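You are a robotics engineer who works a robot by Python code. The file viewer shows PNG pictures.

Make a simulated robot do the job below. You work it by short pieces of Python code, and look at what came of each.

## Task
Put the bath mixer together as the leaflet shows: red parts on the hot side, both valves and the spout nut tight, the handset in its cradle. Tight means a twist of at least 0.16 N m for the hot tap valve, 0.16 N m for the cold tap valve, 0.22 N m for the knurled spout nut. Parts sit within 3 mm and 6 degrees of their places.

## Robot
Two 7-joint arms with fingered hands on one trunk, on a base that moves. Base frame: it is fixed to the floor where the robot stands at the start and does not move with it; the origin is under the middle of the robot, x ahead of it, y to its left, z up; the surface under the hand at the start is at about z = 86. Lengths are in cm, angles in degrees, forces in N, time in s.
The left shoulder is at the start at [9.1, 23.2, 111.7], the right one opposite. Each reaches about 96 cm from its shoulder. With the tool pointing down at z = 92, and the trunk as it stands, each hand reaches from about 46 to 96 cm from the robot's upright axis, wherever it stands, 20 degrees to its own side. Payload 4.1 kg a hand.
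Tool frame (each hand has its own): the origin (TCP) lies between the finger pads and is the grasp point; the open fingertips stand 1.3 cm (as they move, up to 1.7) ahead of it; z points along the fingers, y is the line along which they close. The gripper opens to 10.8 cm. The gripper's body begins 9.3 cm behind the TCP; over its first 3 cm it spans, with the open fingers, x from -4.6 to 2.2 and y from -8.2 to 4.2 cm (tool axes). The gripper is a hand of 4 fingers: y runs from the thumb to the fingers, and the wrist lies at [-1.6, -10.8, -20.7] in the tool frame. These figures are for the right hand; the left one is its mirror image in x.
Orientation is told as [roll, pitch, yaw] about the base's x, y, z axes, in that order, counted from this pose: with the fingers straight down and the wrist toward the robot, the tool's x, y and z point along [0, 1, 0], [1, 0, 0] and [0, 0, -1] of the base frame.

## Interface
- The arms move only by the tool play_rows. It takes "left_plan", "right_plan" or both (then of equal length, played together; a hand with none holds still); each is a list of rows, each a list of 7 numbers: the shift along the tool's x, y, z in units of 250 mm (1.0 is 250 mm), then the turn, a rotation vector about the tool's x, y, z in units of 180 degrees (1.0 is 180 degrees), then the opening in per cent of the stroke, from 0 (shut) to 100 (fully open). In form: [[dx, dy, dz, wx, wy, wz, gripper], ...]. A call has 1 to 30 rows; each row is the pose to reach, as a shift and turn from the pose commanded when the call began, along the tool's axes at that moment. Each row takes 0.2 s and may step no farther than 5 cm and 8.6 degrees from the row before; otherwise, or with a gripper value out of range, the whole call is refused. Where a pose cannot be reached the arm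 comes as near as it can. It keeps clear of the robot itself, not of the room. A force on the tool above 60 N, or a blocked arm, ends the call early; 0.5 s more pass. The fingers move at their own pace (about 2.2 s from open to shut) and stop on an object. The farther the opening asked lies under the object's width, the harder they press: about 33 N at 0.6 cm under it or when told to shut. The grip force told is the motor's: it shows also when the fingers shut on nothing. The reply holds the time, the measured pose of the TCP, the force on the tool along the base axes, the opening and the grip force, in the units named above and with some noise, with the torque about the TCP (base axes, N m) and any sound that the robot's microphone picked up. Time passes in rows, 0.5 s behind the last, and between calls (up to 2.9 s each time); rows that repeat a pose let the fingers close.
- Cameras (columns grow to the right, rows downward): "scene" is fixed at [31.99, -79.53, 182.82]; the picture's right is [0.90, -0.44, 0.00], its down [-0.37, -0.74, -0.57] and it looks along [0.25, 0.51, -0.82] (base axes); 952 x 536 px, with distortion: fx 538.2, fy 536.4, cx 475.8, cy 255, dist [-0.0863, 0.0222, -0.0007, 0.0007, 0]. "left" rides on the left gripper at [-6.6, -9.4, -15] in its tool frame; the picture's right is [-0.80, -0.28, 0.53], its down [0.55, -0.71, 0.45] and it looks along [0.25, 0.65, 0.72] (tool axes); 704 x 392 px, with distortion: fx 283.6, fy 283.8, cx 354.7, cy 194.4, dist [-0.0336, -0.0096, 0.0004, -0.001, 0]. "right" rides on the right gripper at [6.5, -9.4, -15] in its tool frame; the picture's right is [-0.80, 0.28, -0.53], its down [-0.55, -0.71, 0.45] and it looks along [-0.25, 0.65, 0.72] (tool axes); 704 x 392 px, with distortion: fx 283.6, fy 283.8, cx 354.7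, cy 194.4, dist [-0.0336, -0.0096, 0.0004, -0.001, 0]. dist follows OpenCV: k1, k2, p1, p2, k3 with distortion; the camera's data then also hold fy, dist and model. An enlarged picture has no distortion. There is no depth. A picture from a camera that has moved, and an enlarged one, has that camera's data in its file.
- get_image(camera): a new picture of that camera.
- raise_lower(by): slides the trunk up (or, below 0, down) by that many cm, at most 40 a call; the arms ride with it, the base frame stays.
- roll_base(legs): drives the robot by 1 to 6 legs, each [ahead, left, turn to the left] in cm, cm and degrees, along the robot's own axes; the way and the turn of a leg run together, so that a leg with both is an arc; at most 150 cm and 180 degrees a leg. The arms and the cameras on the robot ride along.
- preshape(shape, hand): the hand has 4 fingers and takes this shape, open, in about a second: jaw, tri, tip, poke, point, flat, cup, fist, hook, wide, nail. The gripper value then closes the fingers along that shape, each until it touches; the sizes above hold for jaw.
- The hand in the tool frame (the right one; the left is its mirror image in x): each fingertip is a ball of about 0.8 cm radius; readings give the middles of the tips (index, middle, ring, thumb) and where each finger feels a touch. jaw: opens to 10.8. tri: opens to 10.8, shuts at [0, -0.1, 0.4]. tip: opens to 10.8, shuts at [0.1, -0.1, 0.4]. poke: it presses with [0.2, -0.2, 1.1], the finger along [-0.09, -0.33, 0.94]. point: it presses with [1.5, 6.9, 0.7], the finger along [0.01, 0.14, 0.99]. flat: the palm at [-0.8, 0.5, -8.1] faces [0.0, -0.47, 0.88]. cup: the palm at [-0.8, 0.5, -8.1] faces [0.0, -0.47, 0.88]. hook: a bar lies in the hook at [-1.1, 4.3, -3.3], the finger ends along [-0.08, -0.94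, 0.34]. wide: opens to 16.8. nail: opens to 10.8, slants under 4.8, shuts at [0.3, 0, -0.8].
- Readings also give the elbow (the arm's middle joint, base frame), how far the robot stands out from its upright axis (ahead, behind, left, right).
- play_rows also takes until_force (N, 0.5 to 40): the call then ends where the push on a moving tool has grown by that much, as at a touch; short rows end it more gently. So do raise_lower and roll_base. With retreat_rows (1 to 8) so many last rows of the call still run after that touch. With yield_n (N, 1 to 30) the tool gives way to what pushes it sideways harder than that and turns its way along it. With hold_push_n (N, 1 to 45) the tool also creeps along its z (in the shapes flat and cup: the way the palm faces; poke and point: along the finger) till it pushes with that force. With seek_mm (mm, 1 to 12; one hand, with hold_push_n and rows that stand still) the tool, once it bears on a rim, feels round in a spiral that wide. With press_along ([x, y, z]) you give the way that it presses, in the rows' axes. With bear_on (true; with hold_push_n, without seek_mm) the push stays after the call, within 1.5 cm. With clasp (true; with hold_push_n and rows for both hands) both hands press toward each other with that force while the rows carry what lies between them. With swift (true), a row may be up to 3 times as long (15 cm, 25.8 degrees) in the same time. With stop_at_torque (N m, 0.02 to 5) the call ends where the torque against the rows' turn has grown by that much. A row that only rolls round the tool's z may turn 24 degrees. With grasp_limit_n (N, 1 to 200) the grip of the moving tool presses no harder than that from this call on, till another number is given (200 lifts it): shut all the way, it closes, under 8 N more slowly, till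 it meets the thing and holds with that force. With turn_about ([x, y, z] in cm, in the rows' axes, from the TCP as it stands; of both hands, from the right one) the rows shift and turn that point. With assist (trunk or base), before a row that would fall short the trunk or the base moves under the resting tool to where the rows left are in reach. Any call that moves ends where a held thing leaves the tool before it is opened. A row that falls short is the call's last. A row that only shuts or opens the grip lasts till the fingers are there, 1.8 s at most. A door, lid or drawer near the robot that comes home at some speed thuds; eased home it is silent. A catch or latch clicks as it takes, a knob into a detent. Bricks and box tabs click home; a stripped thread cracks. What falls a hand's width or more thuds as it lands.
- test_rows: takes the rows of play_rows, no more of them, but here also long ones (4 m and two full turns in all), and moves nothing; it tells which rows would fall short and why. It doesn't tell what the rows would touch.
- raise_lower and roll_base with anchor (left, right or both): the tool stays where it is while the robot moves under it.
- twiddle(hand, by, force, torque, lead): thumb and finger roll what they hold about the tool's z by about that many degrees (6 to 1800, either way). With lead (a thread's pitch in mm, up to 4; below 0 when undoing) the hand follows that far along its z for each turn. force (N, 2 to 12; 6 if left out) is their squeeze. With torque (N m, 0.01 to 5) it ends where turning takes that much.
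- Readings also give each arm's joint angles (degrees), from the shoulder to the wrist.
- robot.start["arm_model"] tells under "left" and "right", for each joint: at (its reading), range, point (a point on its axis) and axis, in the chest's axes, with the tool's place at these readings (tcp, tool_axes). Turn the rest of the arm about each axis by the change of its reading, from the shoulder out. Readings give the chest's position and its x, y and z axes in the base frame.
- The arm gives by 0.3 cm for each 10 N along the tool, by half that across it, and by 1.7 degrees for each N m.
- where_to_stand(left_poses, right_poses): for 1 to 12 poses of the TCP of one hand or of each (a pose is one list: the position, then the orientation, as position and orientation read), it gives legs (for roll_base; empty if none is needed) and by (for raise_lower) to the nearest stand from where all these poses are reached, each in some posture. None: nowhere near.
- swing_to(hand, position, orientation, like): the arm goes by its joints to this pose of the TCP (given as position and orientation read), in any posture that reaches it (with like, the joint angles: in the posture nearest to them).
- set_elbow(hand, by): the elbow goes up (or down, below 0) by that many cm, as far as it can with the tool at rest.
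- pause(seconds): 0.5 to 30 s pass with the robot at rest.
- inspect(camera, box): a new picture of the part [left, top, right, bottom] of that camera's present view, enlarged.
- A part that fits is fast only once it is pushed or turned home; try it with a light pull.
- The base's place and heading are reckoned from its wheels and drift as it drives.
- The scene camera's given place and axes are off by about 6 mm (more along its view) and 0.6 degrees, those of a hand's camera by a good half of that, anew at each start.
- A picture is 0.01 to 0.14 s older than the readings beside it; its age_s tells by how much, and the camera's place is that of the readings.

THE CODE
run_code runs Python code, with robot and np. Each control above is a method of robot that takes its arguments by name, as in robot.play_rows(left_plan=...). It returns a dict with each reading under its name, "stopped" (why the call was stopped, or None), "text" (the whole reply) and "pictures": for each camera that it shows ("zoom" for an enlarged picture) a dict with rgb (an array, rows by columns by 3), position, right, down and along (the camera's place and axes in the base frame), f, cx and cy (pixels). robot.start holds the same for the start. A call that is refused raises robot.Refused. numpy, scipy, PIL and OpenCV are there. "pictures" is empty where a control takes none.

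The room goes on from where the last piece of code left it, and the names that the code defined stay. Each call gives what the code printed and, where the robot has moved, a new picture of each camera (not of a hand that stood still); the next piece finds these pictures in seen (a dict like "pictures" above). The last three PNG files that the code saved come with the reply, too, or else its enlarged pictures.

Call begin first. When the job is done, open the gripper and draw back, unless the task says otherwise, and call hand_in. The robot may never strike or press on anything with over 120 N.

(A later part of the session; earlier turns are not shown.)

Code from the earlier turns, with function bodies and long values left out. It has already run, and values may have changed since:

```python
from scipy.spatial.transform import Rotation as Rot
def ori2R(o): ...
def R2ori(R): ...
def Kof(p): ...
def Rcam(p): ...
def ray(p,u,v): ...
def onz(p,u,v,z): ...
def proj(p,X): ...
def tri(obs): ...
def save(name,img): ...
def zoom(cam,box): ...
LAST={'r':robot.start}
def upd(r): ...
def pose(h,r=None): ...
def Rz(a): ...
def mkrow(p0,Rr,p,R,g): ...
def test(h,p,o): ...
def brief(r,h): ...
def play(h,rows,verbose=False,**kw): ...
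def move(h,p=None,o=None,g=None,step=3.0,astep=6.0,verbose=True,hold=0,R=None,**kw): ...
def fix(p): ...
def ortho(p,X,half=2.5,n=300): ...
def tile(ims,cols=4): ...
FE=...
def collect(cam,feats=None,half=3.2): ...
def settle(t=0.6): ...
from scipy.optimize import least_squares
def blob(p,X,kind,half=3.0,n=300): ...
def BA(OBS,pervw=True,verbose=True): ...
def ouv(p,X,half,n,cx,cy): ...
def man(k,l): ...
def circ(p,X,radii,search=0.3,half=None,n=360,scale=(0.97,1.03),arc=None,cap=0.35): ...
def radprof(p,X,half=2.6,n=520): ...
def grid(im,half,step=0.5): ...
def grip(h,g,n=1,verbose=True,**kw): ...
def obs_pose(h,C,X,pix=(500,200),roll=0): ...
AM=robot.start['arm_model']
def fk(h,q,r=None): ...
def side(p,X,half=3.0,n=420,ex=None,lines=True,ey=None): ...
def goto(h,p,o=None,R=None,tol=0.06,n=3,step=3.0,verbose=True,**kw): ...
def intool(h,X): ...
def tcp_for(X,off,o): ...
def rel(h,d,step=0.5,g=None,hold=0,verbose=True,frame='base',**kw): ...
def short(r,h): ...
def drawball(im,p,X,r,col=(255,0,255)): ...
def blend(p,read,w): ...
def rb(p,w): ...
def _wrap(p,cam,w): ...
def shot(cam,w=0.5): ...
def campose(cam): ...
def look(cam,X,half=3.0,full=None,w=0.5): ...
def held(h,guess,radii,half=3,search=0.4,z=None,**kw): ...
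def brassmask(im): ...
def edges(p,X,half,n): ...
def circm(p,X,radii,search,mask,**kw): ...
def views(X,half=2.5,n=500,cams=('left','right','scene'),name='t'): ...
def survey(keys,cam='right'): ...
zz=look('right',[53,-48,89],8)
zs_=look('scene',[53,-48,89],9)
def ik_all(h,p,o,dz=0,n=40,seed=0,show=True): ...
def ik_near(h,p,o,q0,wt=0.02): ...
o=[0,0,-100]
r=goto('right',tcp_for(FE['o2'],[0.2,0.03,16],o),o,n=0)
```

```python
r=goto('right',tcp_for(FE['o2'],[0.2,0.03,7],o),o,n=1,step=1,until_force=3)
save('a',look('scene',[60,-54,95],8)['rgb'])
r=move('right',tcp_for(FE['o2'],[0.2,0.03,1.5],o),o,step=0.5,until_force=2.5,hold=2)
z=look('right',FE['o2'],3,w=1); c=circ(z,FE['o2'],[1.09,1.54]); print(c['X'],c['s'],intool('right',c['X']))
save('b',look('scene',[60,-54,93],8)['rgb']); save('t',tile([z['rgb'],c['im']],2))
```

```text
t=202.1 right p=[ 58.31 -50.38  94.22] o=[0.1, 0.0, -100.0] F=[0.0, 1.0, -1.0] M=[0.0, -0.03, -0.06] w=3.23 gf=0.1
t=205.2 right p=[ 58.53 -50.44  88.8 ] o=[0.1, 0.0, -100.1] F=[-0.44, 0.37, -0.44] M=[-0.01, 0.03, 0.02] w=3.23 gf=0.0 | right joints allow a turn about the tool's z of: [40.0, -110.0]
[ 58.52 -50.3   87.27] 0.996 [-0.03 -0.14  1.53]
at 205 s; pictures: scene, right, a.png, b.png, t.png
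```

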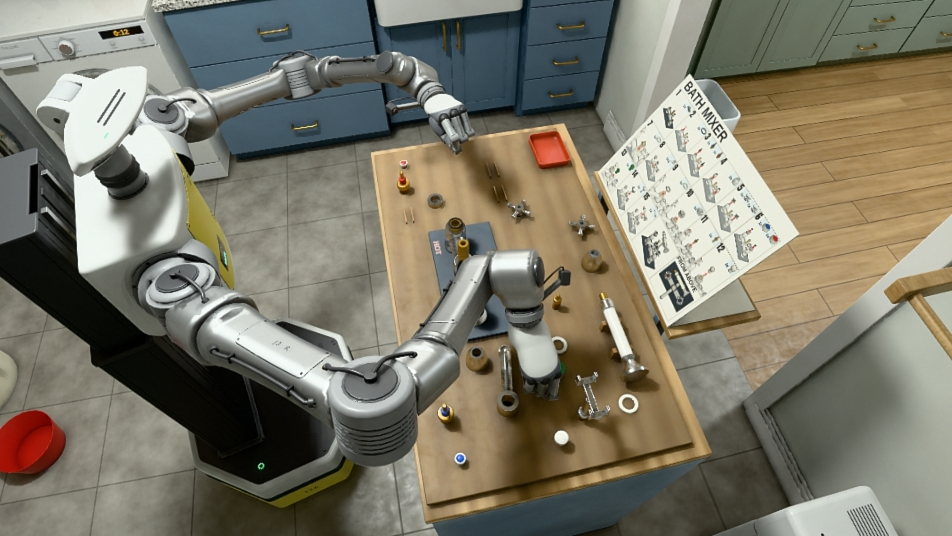

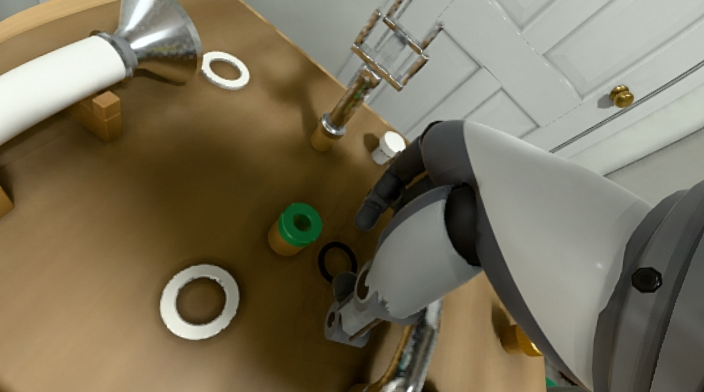

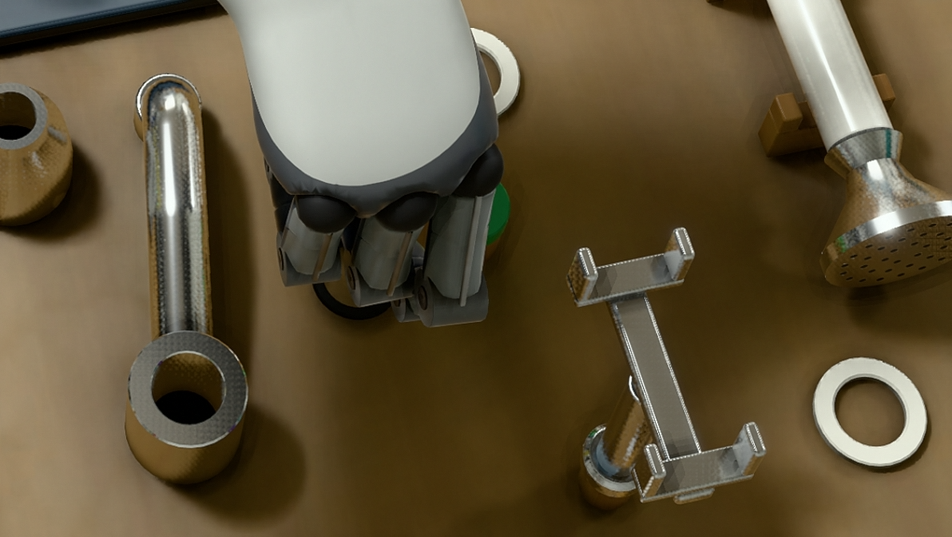

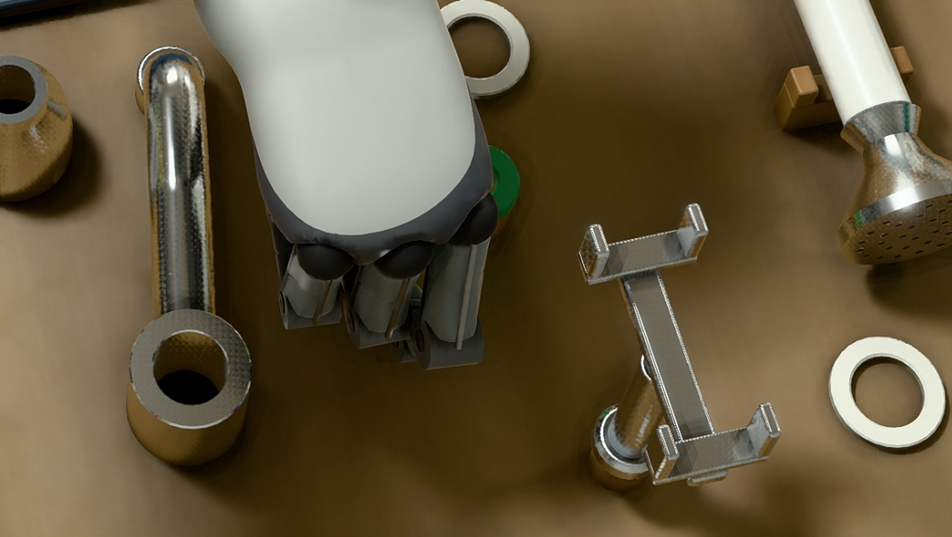

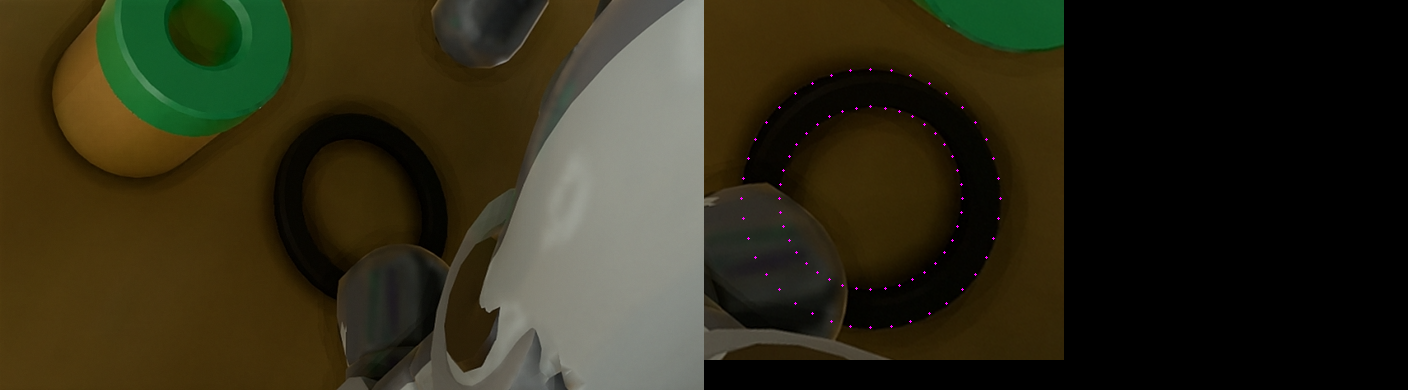

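```python
r=rel('right',[-0.2,-0.15,0.9],0.25,frame='tool',until_force=3)
r=rel('right',[0,0,-1.0],0.06,until_force=2.2)
c=held('right',[0.1,0.05,0.08],[1.09,1.54]); print(c['t'],c['s'],c['X'])
save('t',tile([c['p']['rgb'],c['im']],2))
```

```text
t=206.4 right p=[ 58.53 -50.22  87.93] o=[0.1, 0.0, -100.1] F=[-0.5, 0.1, 0.4] M=[0.0, 0.02, -0.04] w=3.23 gf=0.1
t=210.0 right p=[ 58.52 -50.36  87.34] o=[0.1, 0.0, -100.1] F=[-0.7, 0.2, 0.7] M=[0.0, -0.02, 0.02] w=3.37 gf=0.1 STOP:stopped in row 15 (right hand): the force on the tool changed by as much as was asked; the commanded pose now lies on the row's line, as far along as the tool got | stopped in row 15 (right hand): the force on the tool changed by as much as was asked; the commanded pose now lies on the row's line, as far along as the tool got | right_touch: [[0.47, 2.23, 0.03], -, -, -]
[0.13 0.1  0.08] 1.0110000000000001 [ 58.63 -50.49  87.26]
at 210 s; pictures: scene, right, t.png
```

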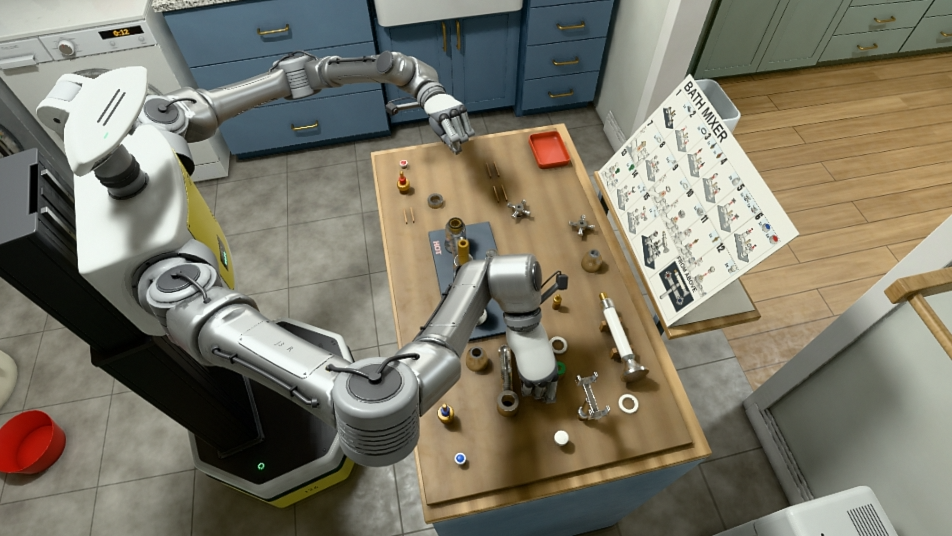

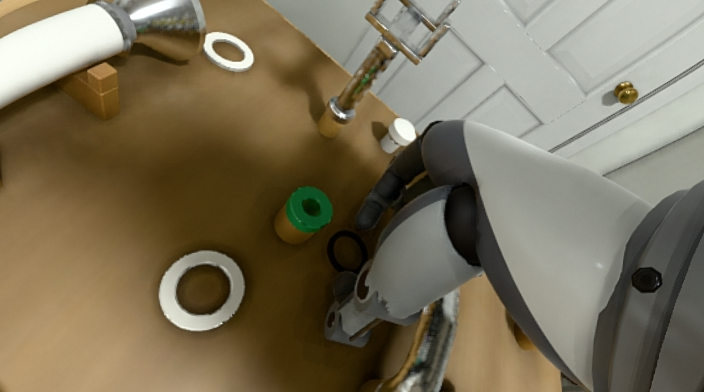

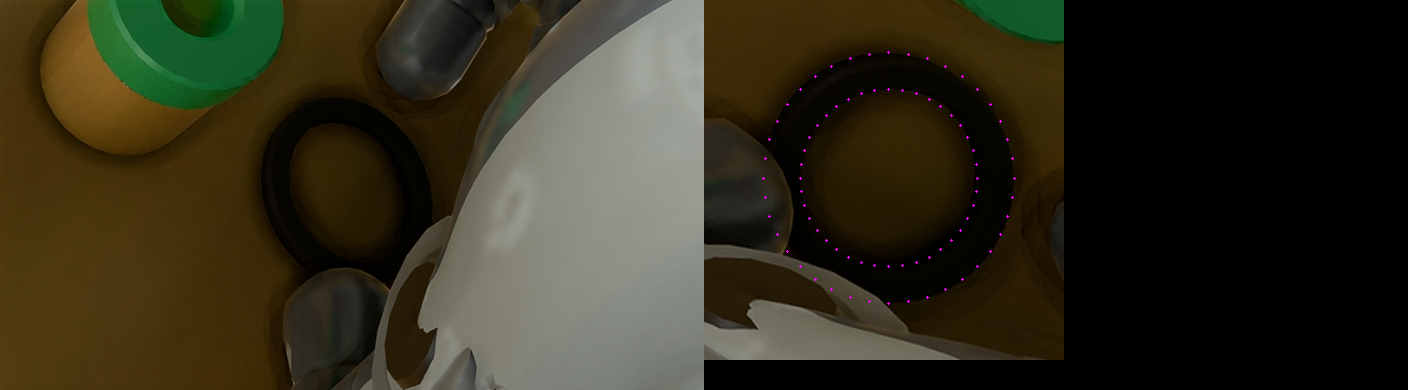

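```python
r=grip('right',0,10,grasp_limit_n=5,hold_push_n=3)
r=rel('right',[0,0,2.4],0.4)
c=held('right',[0.1,0.05,0.08],[1.09,1.54]); print(c['t'],c['s'])
save('t',tile([c['p']['rgb'],c['im']],2))
```

```text
t=213.5 right p=[ 58.44 -50.33  87.34] o=[0.1, 0.0, -100.1] F=[-0.59, 0.71, 3.31] M=[-0.02, 0.02, 0.01] w=2.13 gf=4.7 | right joints allow a turn about the tool's z of: [40.0, -110.0] | right_touch: [[0.22, 1.61, -0.15], -, -, [0.31, -1.26, -0.01]] [[0.22, 1.98, -0.82], [-0.92, -0.36, -6.17], [-2.65, -0.52, -6.85], [0.06, -1.83, -0.9]]
t=215.0 right p=[ 58.66 -50.39  89.8 ] o=[0.0, 0.0, -100.1] F=[-0.8, -0.6, 0.0] M=[-0.01, -0.02, 0.0] w=2.13 gf=4.6 | right_touch: [[0.24, 1.69, -0.01], -, -, [0.31, -1.34, -0.01]]
[0.23 0.2  0.08] 0.993
at 215 s; pictures: scene, right, t.png
```

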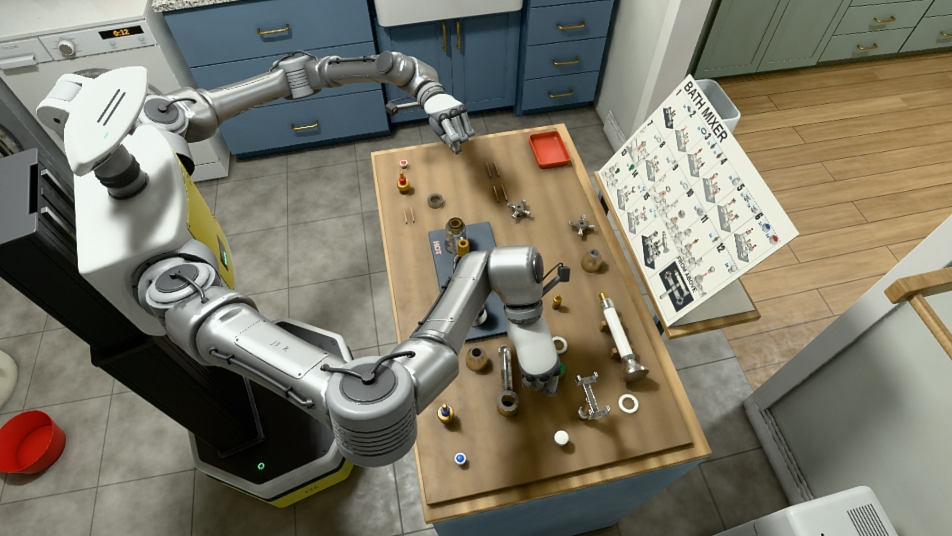

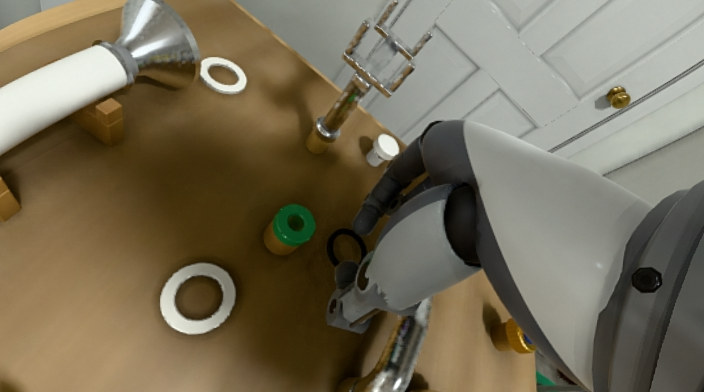

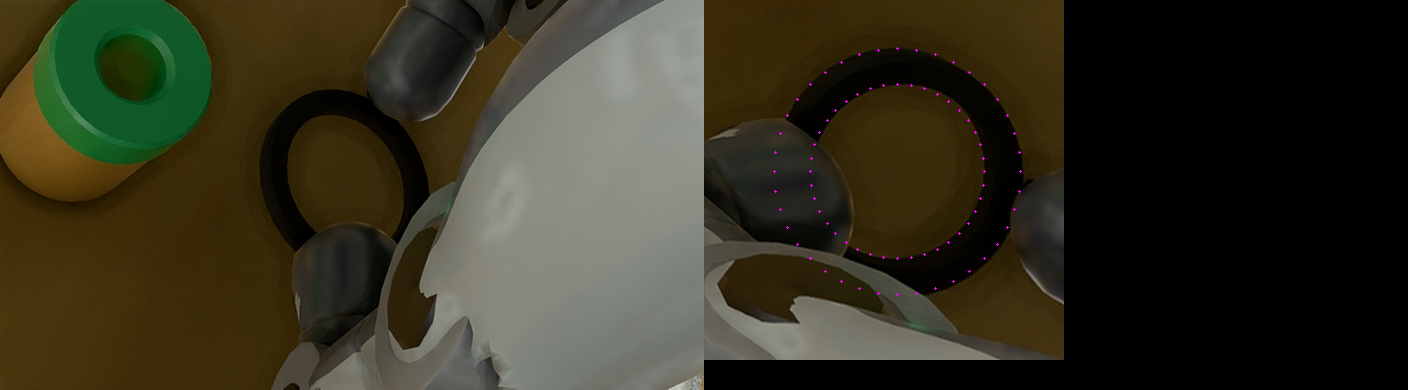

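```python
r=rel('right',[0,0,13],0.8,verbose=False)
r=move('right',[56,-43,103],[0,0,0],step=1.5,astep=4); print(r['right_joint angles'])
def observe(C,X,pix=(480,200),roll=0,h='left'):
    P,R=obs_pose(h,C,X,pix,roll); t=test(h,P,R2ori(R))
    if 'in reach' not in t[:30]: print(t); return
    r=move(h,P,R=R,verbose=False); settle(); print('observer',P,r[h+'_joint angles'])
observe([50,6,105],FE['cold'])
c=held('right',[0.2,0.1,0.08],[1.09,1.54]); off=c['t']; print(off,c['s'])
o=[0,0,0]; T=tcp_for(FE['cold'],off,o)
r=move('right',[T[0],T[1],101],o,step=1.5,astep=3,verbose=False)
r=goto('right',T+[0,0,1.6],o,step=1.0,n=1)
r=rel('right',[0,0,-0.9],0.2,hold=2)
zs=views(FE['cold'])
```

```text
t=224.5 right p=[ 56.   -43.18 102.83] o=[0.2, -0.1, 0.4] F=[0.3, -0.9, 0.1] M=[-0.02, 0.01, 0.03] w=2.12 gf=5.1 | right joints allow a turn about the tool's z of: [130.0, -210.0] | right_touch: [[0.22, 1.64, -0.01], -, -, [0.23, -1.25, 0.02]]
[94.8, 105.1, -89.4, 128.4, 78.7, -55.9, 50.2]
observer [ 59.31 -10.09 102.  ] [81.6, 52.2, -77.5, 116.7, 107.6, 3.5, -18.6]
[0.25 0.21 0.08] 0.989
t=231.7 right p=[ 53.52 -33.45  97.61] o=[-0.2, -0.1, -0.3] F=[-0.8, 1.1, 0.7] M=[0.0, 0.01, -0.02] w=2.12 gf=4.4
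t=233.2 right p=[ 53.66 -33.42  96.7 ] o=[-0.2, -0.1, -0.3] F=[0.16, 0.18, -0.31] M=[0.01, -0.03, -0.01] w=2.12 gf=5.0 | right_touch: [[0.17, 1.74, 0.01], -, -, [0.29, -1.32, 0.07]]
left right= [-1.  -0.1] elev 13; right right= [-0.56 -0.83] elev 55; scene right= [ 0.9  -0.43] elev 59; 100px/cm
at 233 s; pictures: scene, right, left, t.png
```

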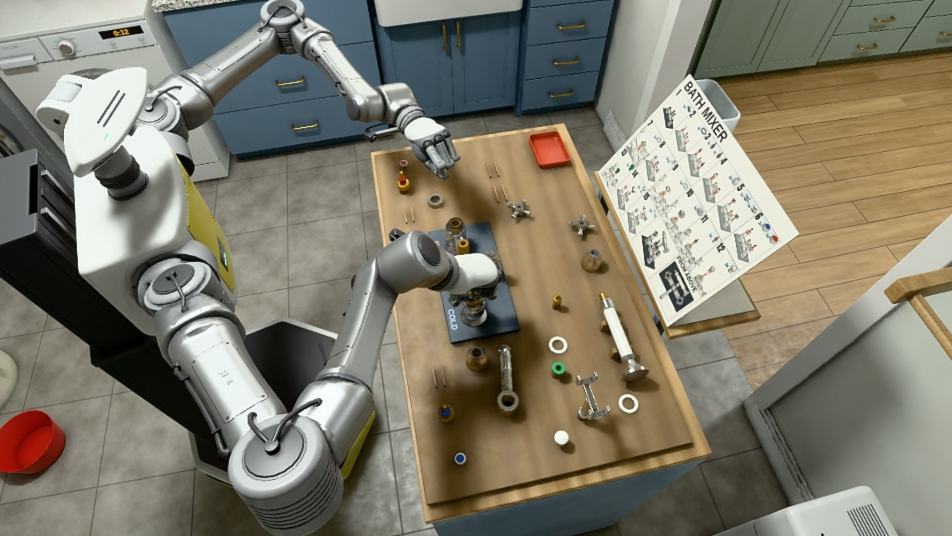

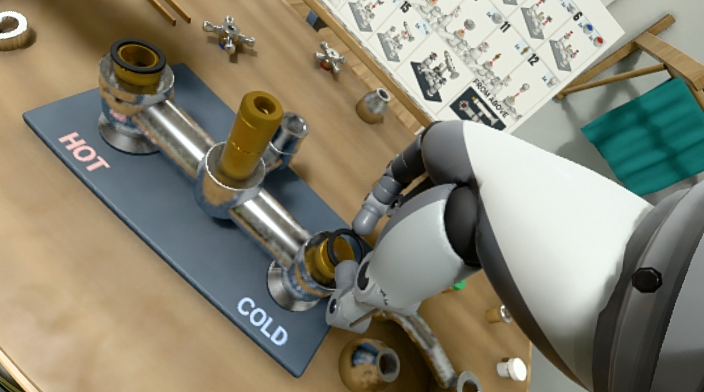

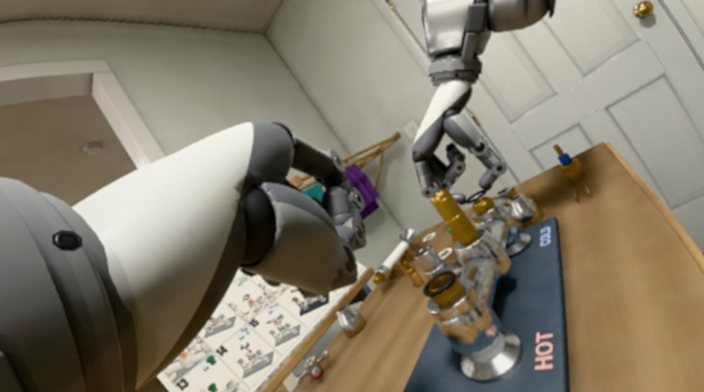

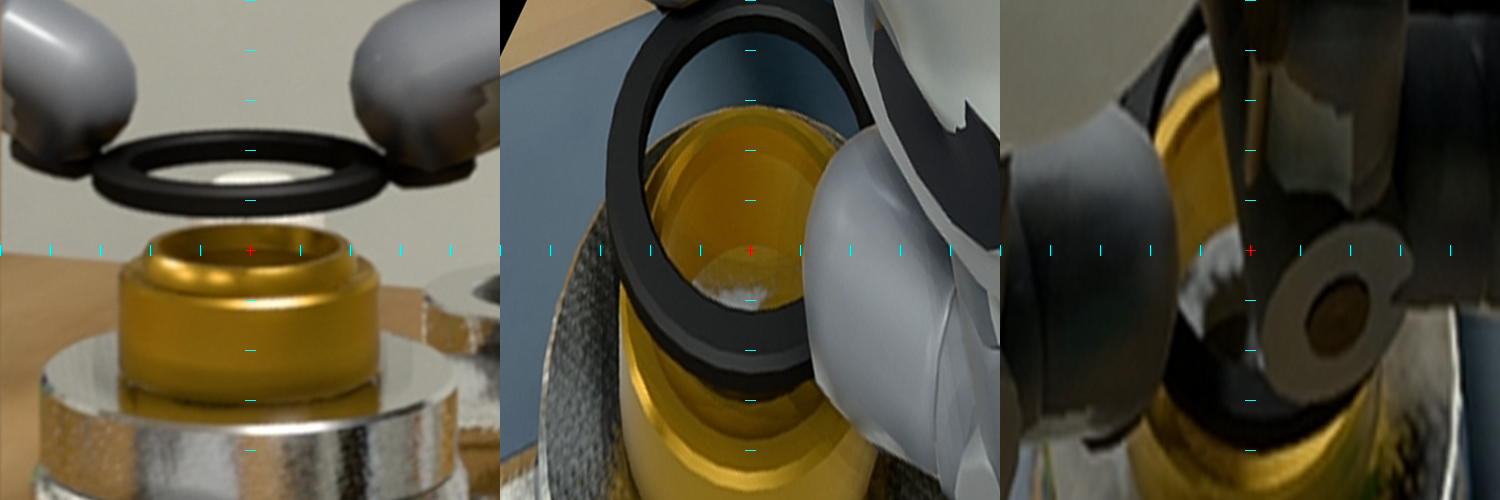

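```python
r=rel('right',[-0.09,0.13,-0.4],0.15,hold=2)
zs=views(FE['cold'],cams=('left','right'))
```

```text
t=234.5 right p=[ 53.53 -33.18  96.33] o=[-0.2, -0.1, -0.3] F=[0.16, 0.07, 0.11] M=[0.01, 0.03, 0.03] w=2.12 gf=5.0 | right_touch: [[0.22, 1.7, -0.02], -, -, [0.29, -1.31, -0.04]]
left right= [-1.  -0.1] elev 13; right right= [-0.57 -0.82] elev 54; 100px/cm
at 235 s; pictures: scene, right, t.png
```

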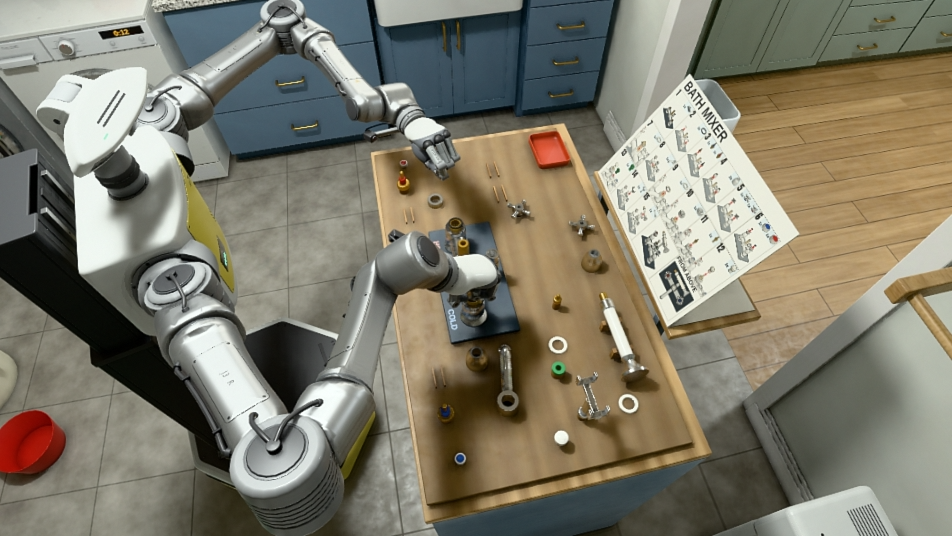

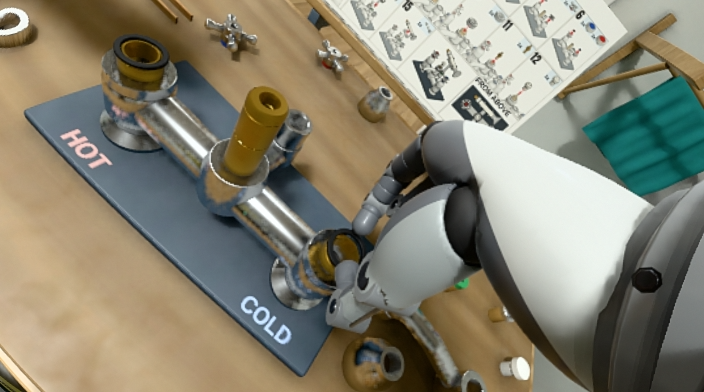

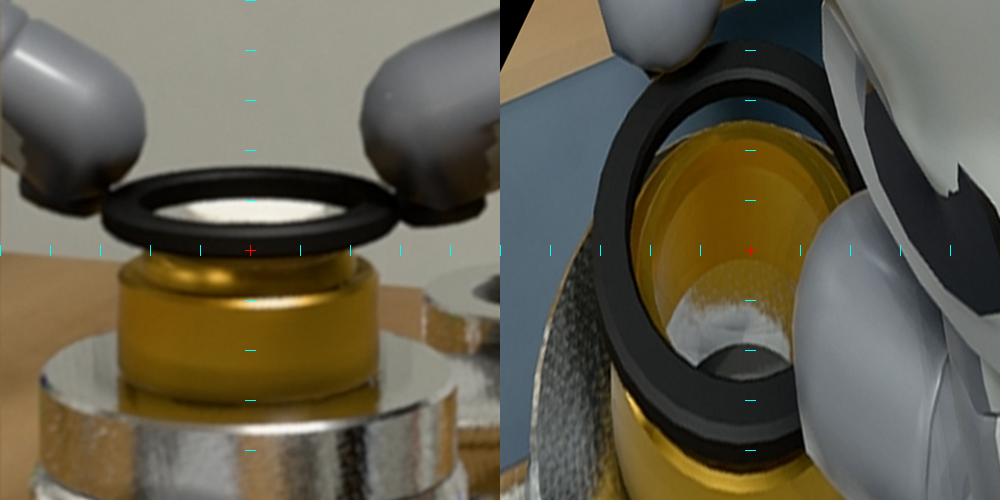

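```python
r=rel('right',[0,0,-0.52],0.06,until_force=2)
zs=views(FE['cold'],cams=('left','right'),name='a')
r=grip('right',28,4,verbose=False); r=grip('right',36,3,verbose=False)
r=rel('right',[0,0,4],0.5)
zs=views(FE['cold'],cams=('left','right'),name='b')
```

```text
t=236.9 right p=[ 53.55 -33.18  95.82] o=[-0.2, -0.1, -0.3] F=[-0.1, -0.1, 1.7] M=[0.03, -0.03, 0.01] w=2.13 gf=5.2 STOP:stopped in row 9 (right hand): the force on the tool changed by as much as was asked; the commanded pose now lies on the row's line, as far along as the tool got | stopped in row 9 (right hand): the force on the tool changed by as much as was asked; the commanded pose now lies on the row's line, as far along as the tool got | right_touch: [[0.2, 1.72, -0.01], -, -, [0.29, -1.25, -0.03]]
left right= [-1.  -0.1] elev 13; right right= [-0.57 -0.82] elev 53; 100px/cm
t=241.6 right p=[ 53.61 -33.24  99.93] o=[-0.2, -0.1, -0.3] F=[-0.5, -0.8, -0.4] M=[0.04, 0.0, -0.03] w=3.9 gf=0.1
left right= [-1.  -0.1] elev 13; right right= [-0.57 -0.82] elev 59; 100px/cm
at 242 s; pictures: scene, right, a.png, b.png
```

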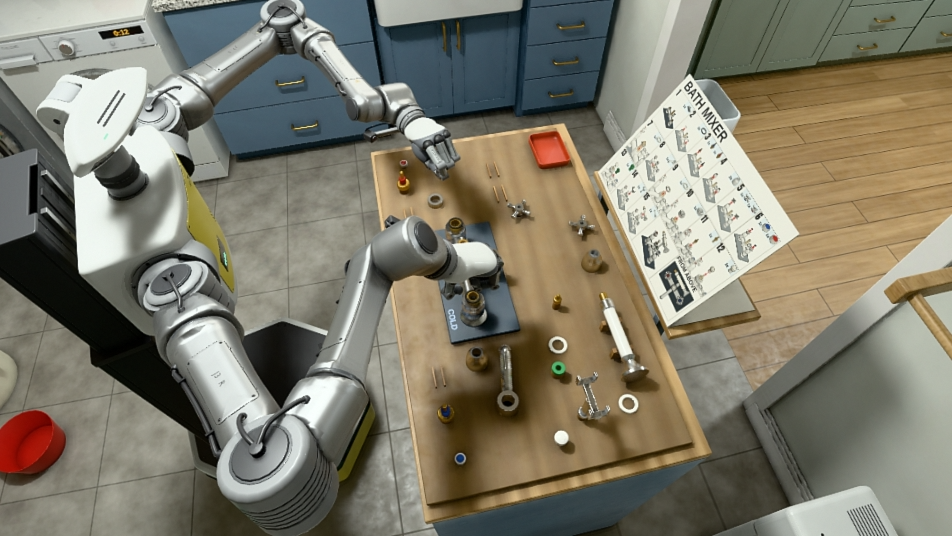

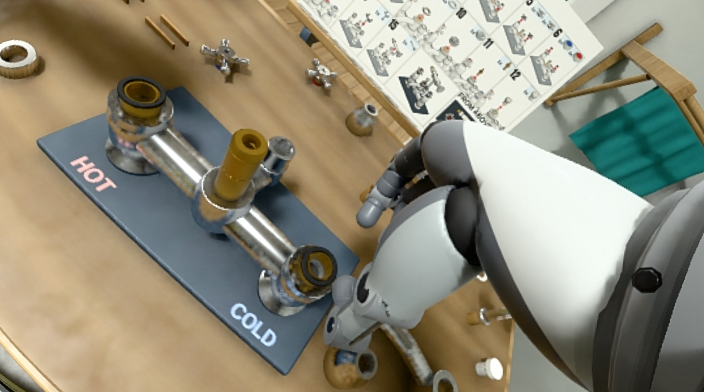

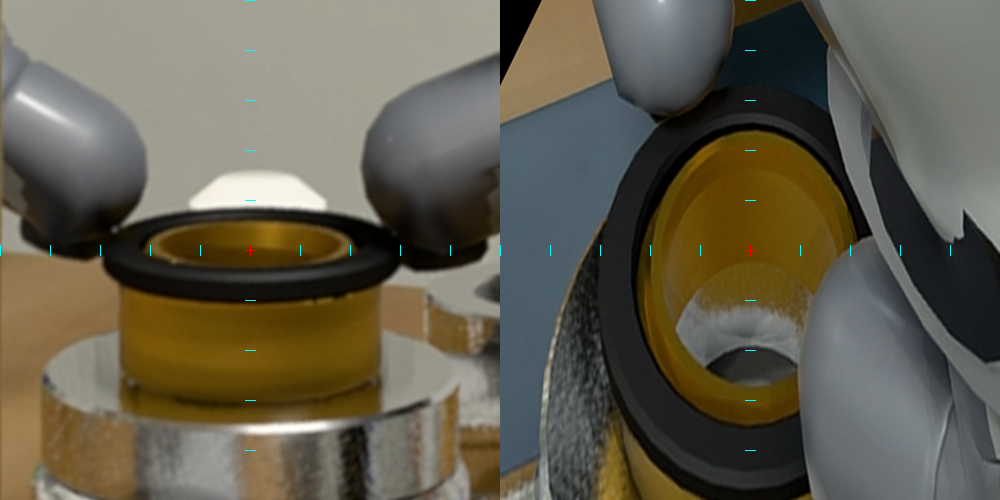

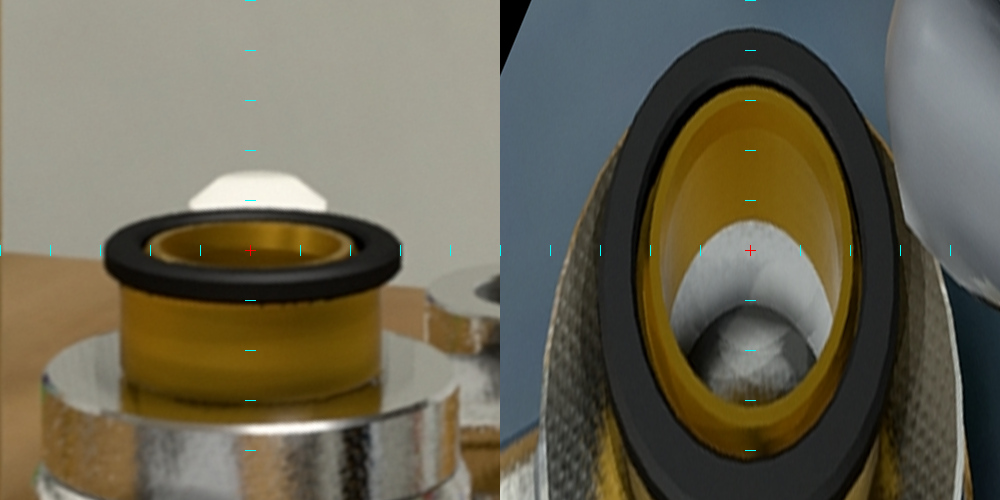

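```python
r=rel('right',[0,0,4],2,verbose=False)
r=move('right',[44,-52,103],[0,0,10]); settle(); print(r['right_joint angles'])
FE['vB']=np.array([40.3,-49.3,90.5])
zs=views(FE['vB'],half=4,n=560)
```

```text
t=244.5 right p=[ 44.04 -51.94 103.1 ] o=[0.1, -0.1, 9.9] F=[-0.7, 0.4, 0.5] M=[0.01, 0.01, 0.0] w=3.9 gf=0.1 | right joints allow a turn about the tool's z of: [110.0, -190.0]
[99.4, 127.2, -92.1, 131.1, 98.9, -54.4, 15.2]
left right= [-0.99  0.17] elev 15; right right= [-0.33 -0.94] elev 76; scene right= [ 0.96 -0.27] elev 71; 70px/cm
at 245 s; pictures: scene, right, t.png
```

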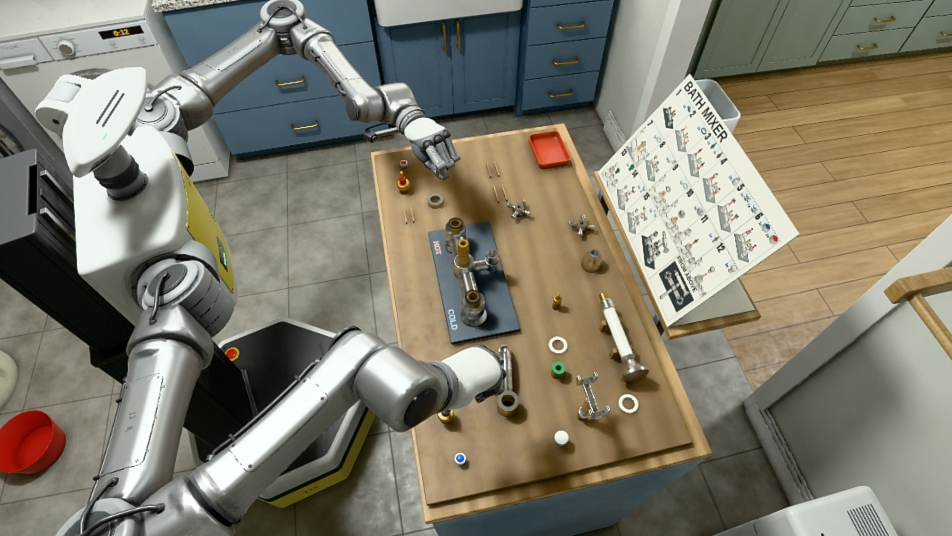

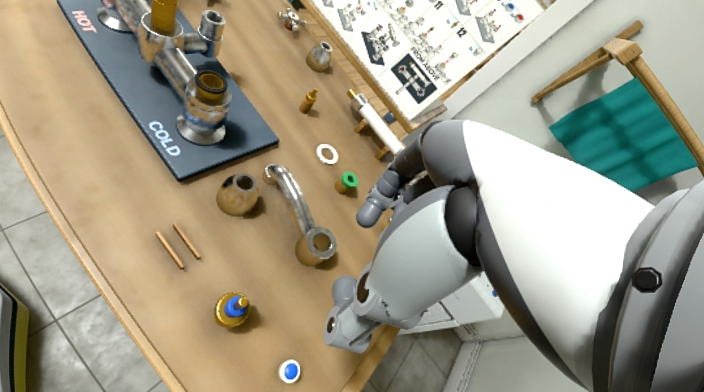

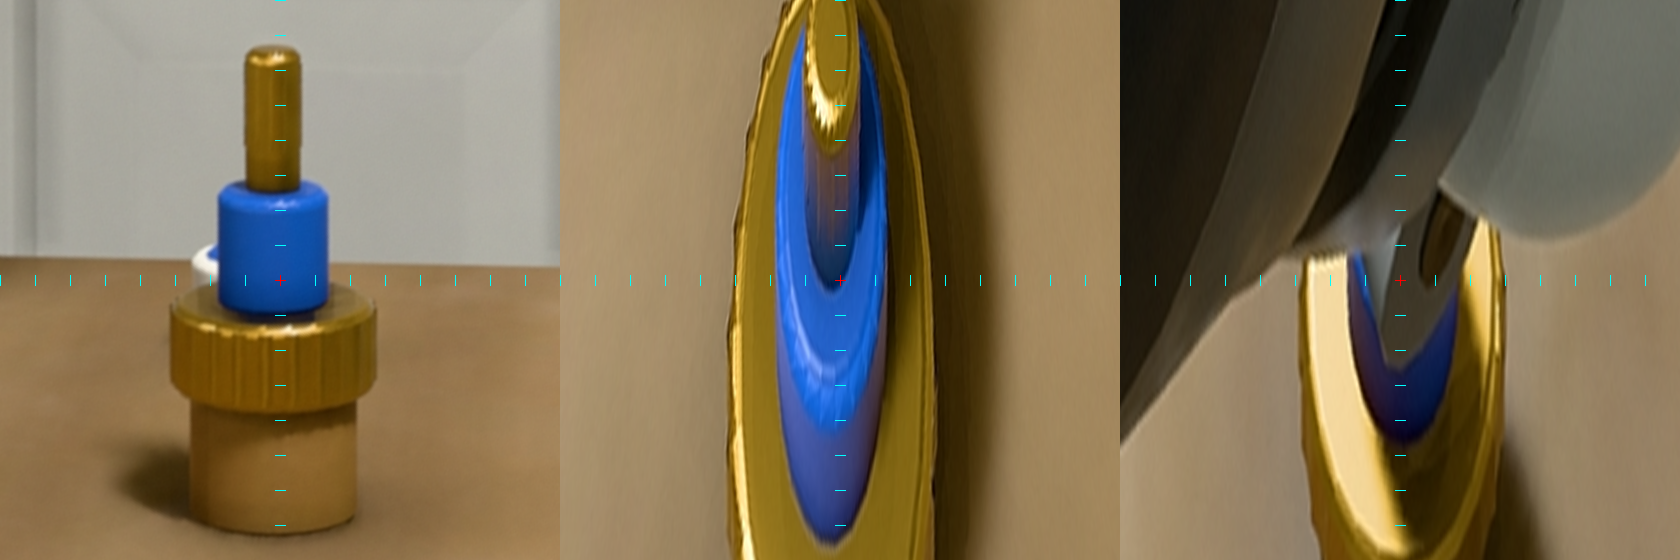

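```python
FE['vB']=np.array([40.39,-49.2,89.55])
r=robot.preshape(shape='tri',hand='right'); LAST['r']=r
ims=[]
for g in (50,28,15):
    r=grip('right',g,4,verbose=False,grasp_limit_n=200); print(g,r['right_grip_width'],r['right_fingertips'])
    P,R=pose('right'); ims.append(side(look('left',P+[0,0,1],6),P,5,500,ex=-R[:,1]))
ims.append(look('right',P,4)['rgb'][:,100:600])
save('t',tile(ims,3))
grip('right',50,4,verbose=False)
for y in (0,-30,30): print(y,test('right',FE['vB']+[0,0,.4],[0,0,y]))
```

```text
50 5.43 [[0.98, 3.45, 0.34], [-0.84, 3.41, 0.29], [-2.69, -0.82, -5.86], [-0.33, -3.62, 0.28]]
28 2.89 [[0.97, 2.36, 0.49], [-0.85, 2.31, 0.38], [-2.73, -0.83, -5.96], [-0.1, -2.31, 0.34]]
15 1.45 [[1.0, 1.46, 0.32], [-1.03, 1.58, 0.39], [-2.73, -0.83, -5.96], [0.0, -1.64, 0.35]]
0 every row is in reach
-30 every row is in reach
30 every row is in reach
at 253 s; pictures: scene, right, t.png
```

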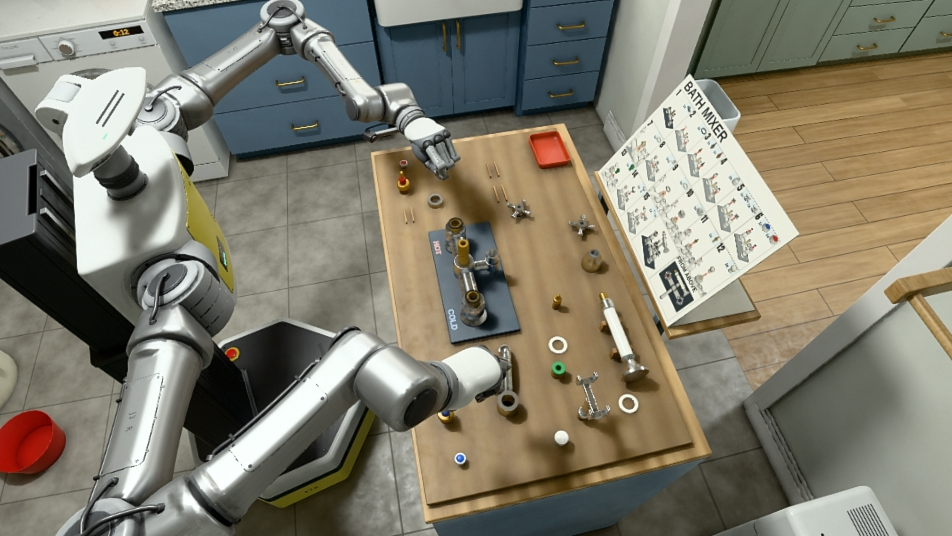

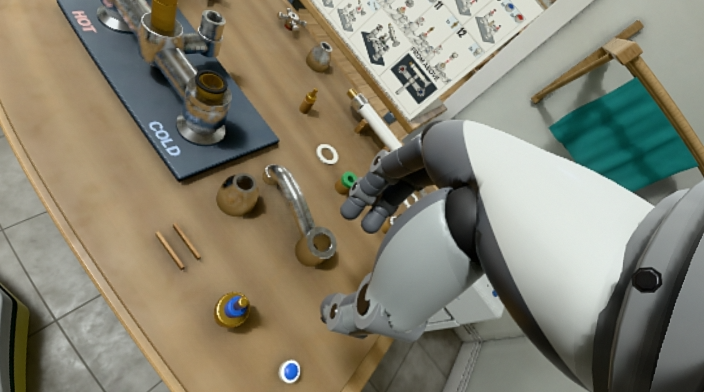

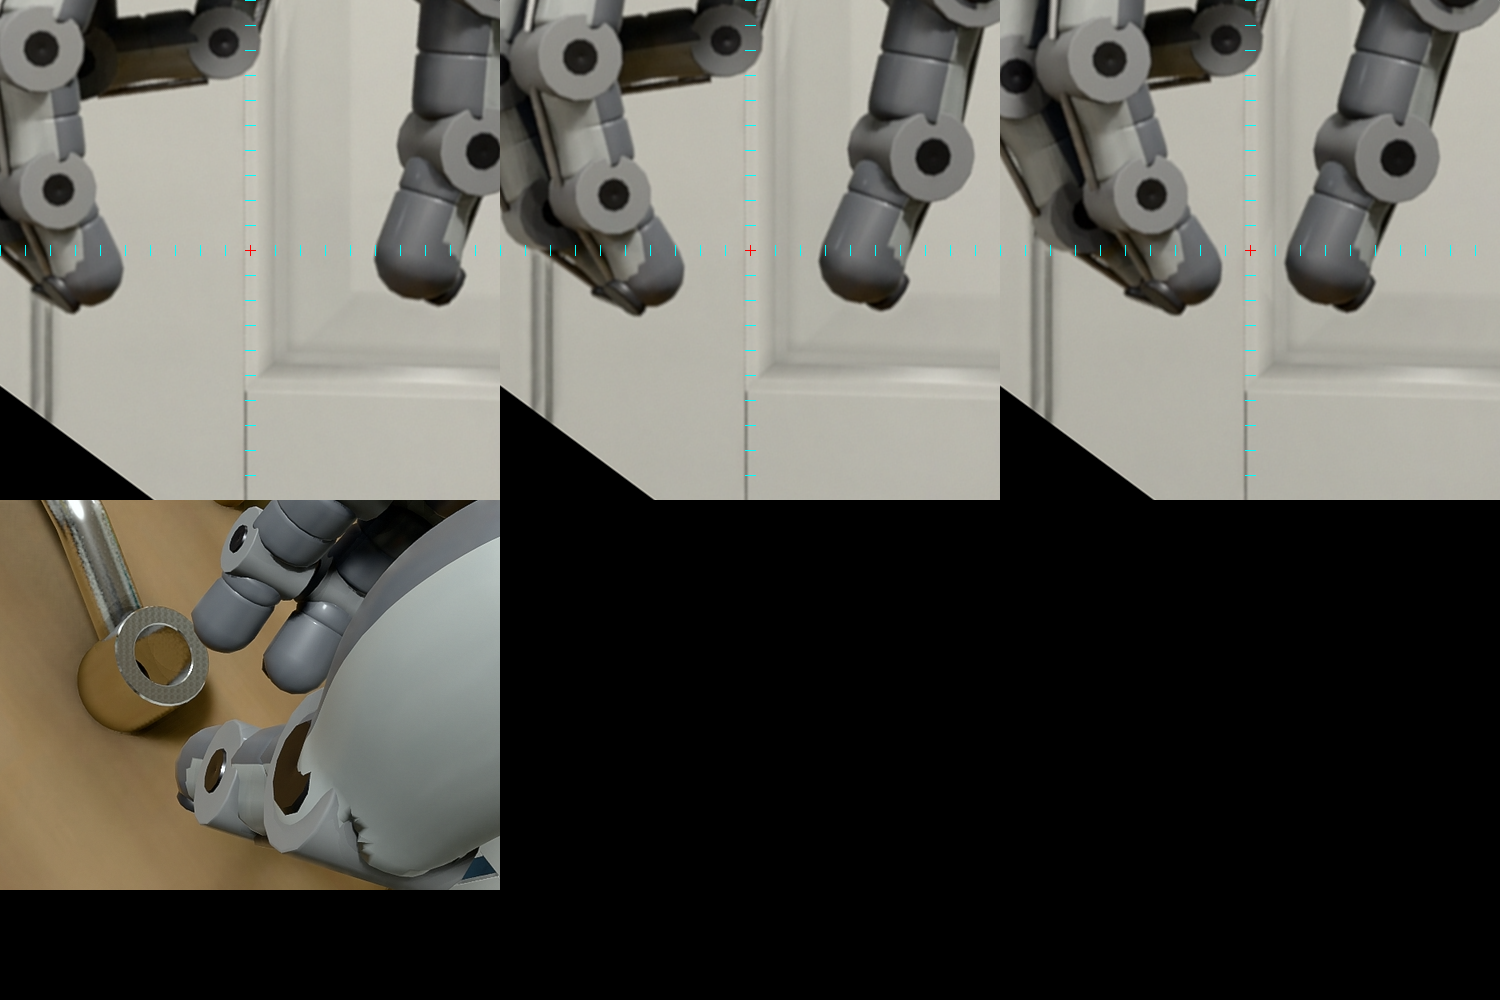

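```python
o=[0,0,0]; OFF=[0.0,0.15,0.4]
r=goto('right',tcp_for(FE['vB'],[0,0.15,7],o),o,n=1)
r=move('right',tcp_for(FE['vB'],OFF,o),o,step=0.5,until_force=3,hold=2)
z=look('right',FE['vB']+[0,0,1.5],3.5,w=1)
c1=circ(z,FE['vB']+[0,0,0.6],[1.42],0.4,scale=(0.97,1.04)); c2=circ(z,FE['vB']+[0,0,4.2],[0.3],0.4,scale=(0.9,1.1)); print(intool('right',c1['X']),c1['s'],intool('right',c2['X']))
save('t',tile([side(z,FE['vB']+[0,0,1],3.5,490),side(look('left',FE['vB']+[0,0,1],4),FE['vB']+[0,0,1],3.5,490),c1['im']],3))
```

```text
t=256.9 right p=[ 40.46 -49.11  96.43] o=[0.0, -0.4, -0.2] F=[0.0, 0.0, 0.1] M=[-0.02, -0.01, 0.0] w=5.26 gf=0.1
t=260.1 right p=[ 40.12 -49.08  89.86] o=[0.2, 0.1, 0.3] F=[-0.16, -0.35, 0.05] M=[-0.01, 0.01, -0.03] w=5.26 gf=0.2 | right joints allow a turn about the tool's z of: [0.0, -220.0]
[ 0.09  0.19 -0.29] 0.966 [ 0.28  0.11 -3.89]
at 260 s; pictures: scene, right, t.png
```

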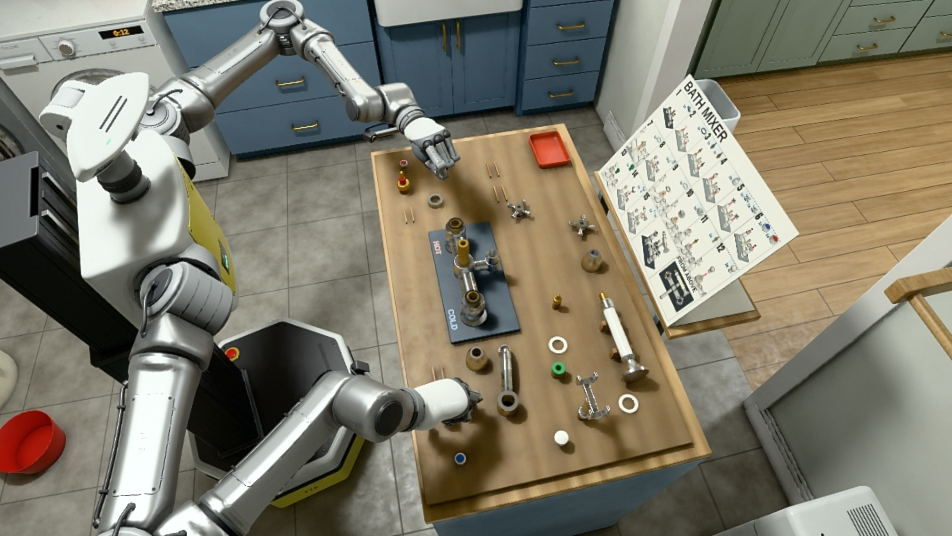

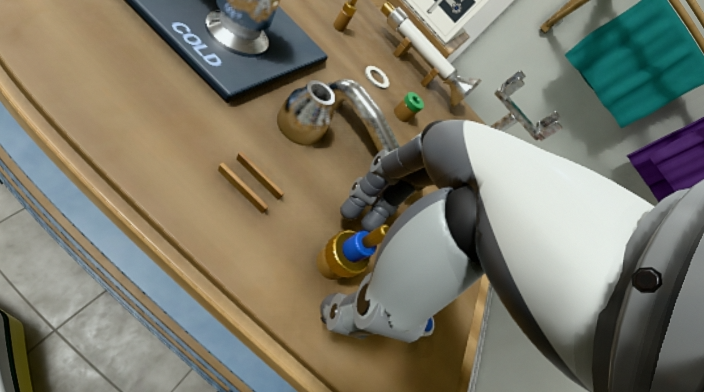

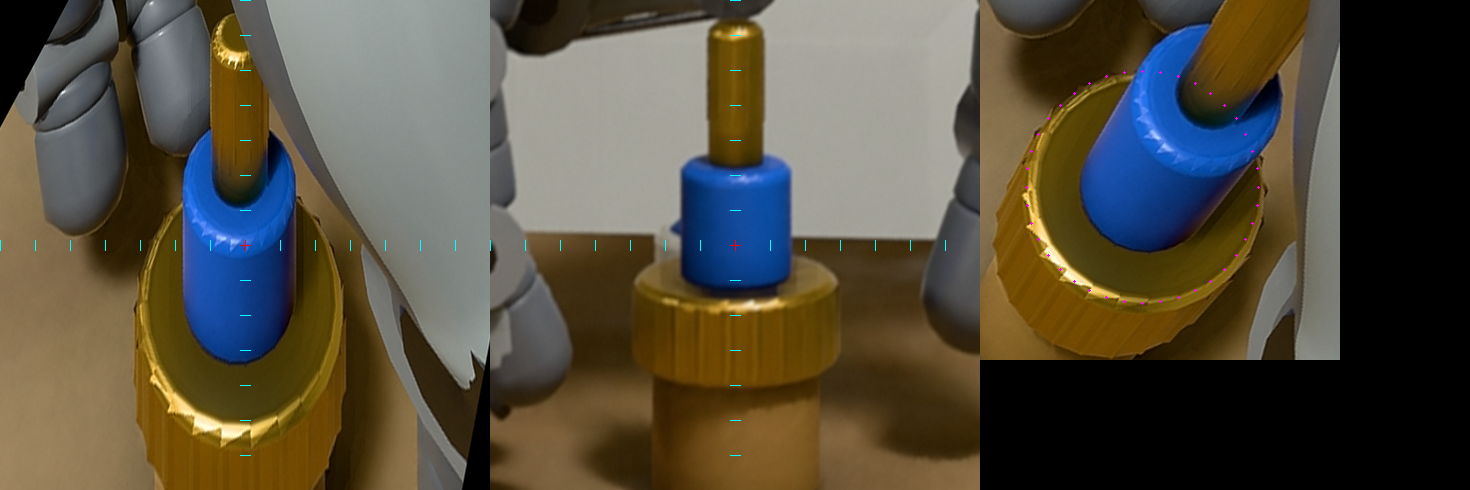

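```python
r=grip('right',32,4,verbose=False)
r=grip('right',0,8,grasp_limit_n=12)
r=rel('right',[0,0,4],0.3,until_force=8)
P,R=pose('right'); zs=views(P,half=4,n=560,cams=('left','right'))
```

```text
t=264.6 right p=[ 40.13 -49.07  89.83] o=[0.2, 0.1, 0.3] F=[0.15, -0.1, 0.11] M=[0.02, 0.0, 0.02] w=2.24 gf=12.0 | right joints allow a turn about the tool's z of: [0.0, -220.0] | right_touch: [[0.75, 1.47, 0.38], [-0.69, 1.42, 0.44], -, [-0.03, -1.13, 0.29]] [[0.92, 1.98, 0.39], [-1.07, 1.9, 0.4], [-2.79, -0.5, -7.14], [-0.05, -1.83, 0.31]]
t=267.9 right p=[ 40.15 -49.3   94.06] o=[0.2, 0.1, 0.3] F=[1.0, 0.1, -0.5] M=[0.01, 0.03, -0.01] w=2.35 gf=11.5 | right_touch: [[0.7, 1.52, 0.38], [-0.66, 1.46, 0.4], -, [-0.12, -1.21, 0.34]]
left right= [-0.98  0.17] elev 11; right right= [-0.58 -0.81] elev 53; 70px/cm
at 268 s; pictures: scene, right, t.png
```

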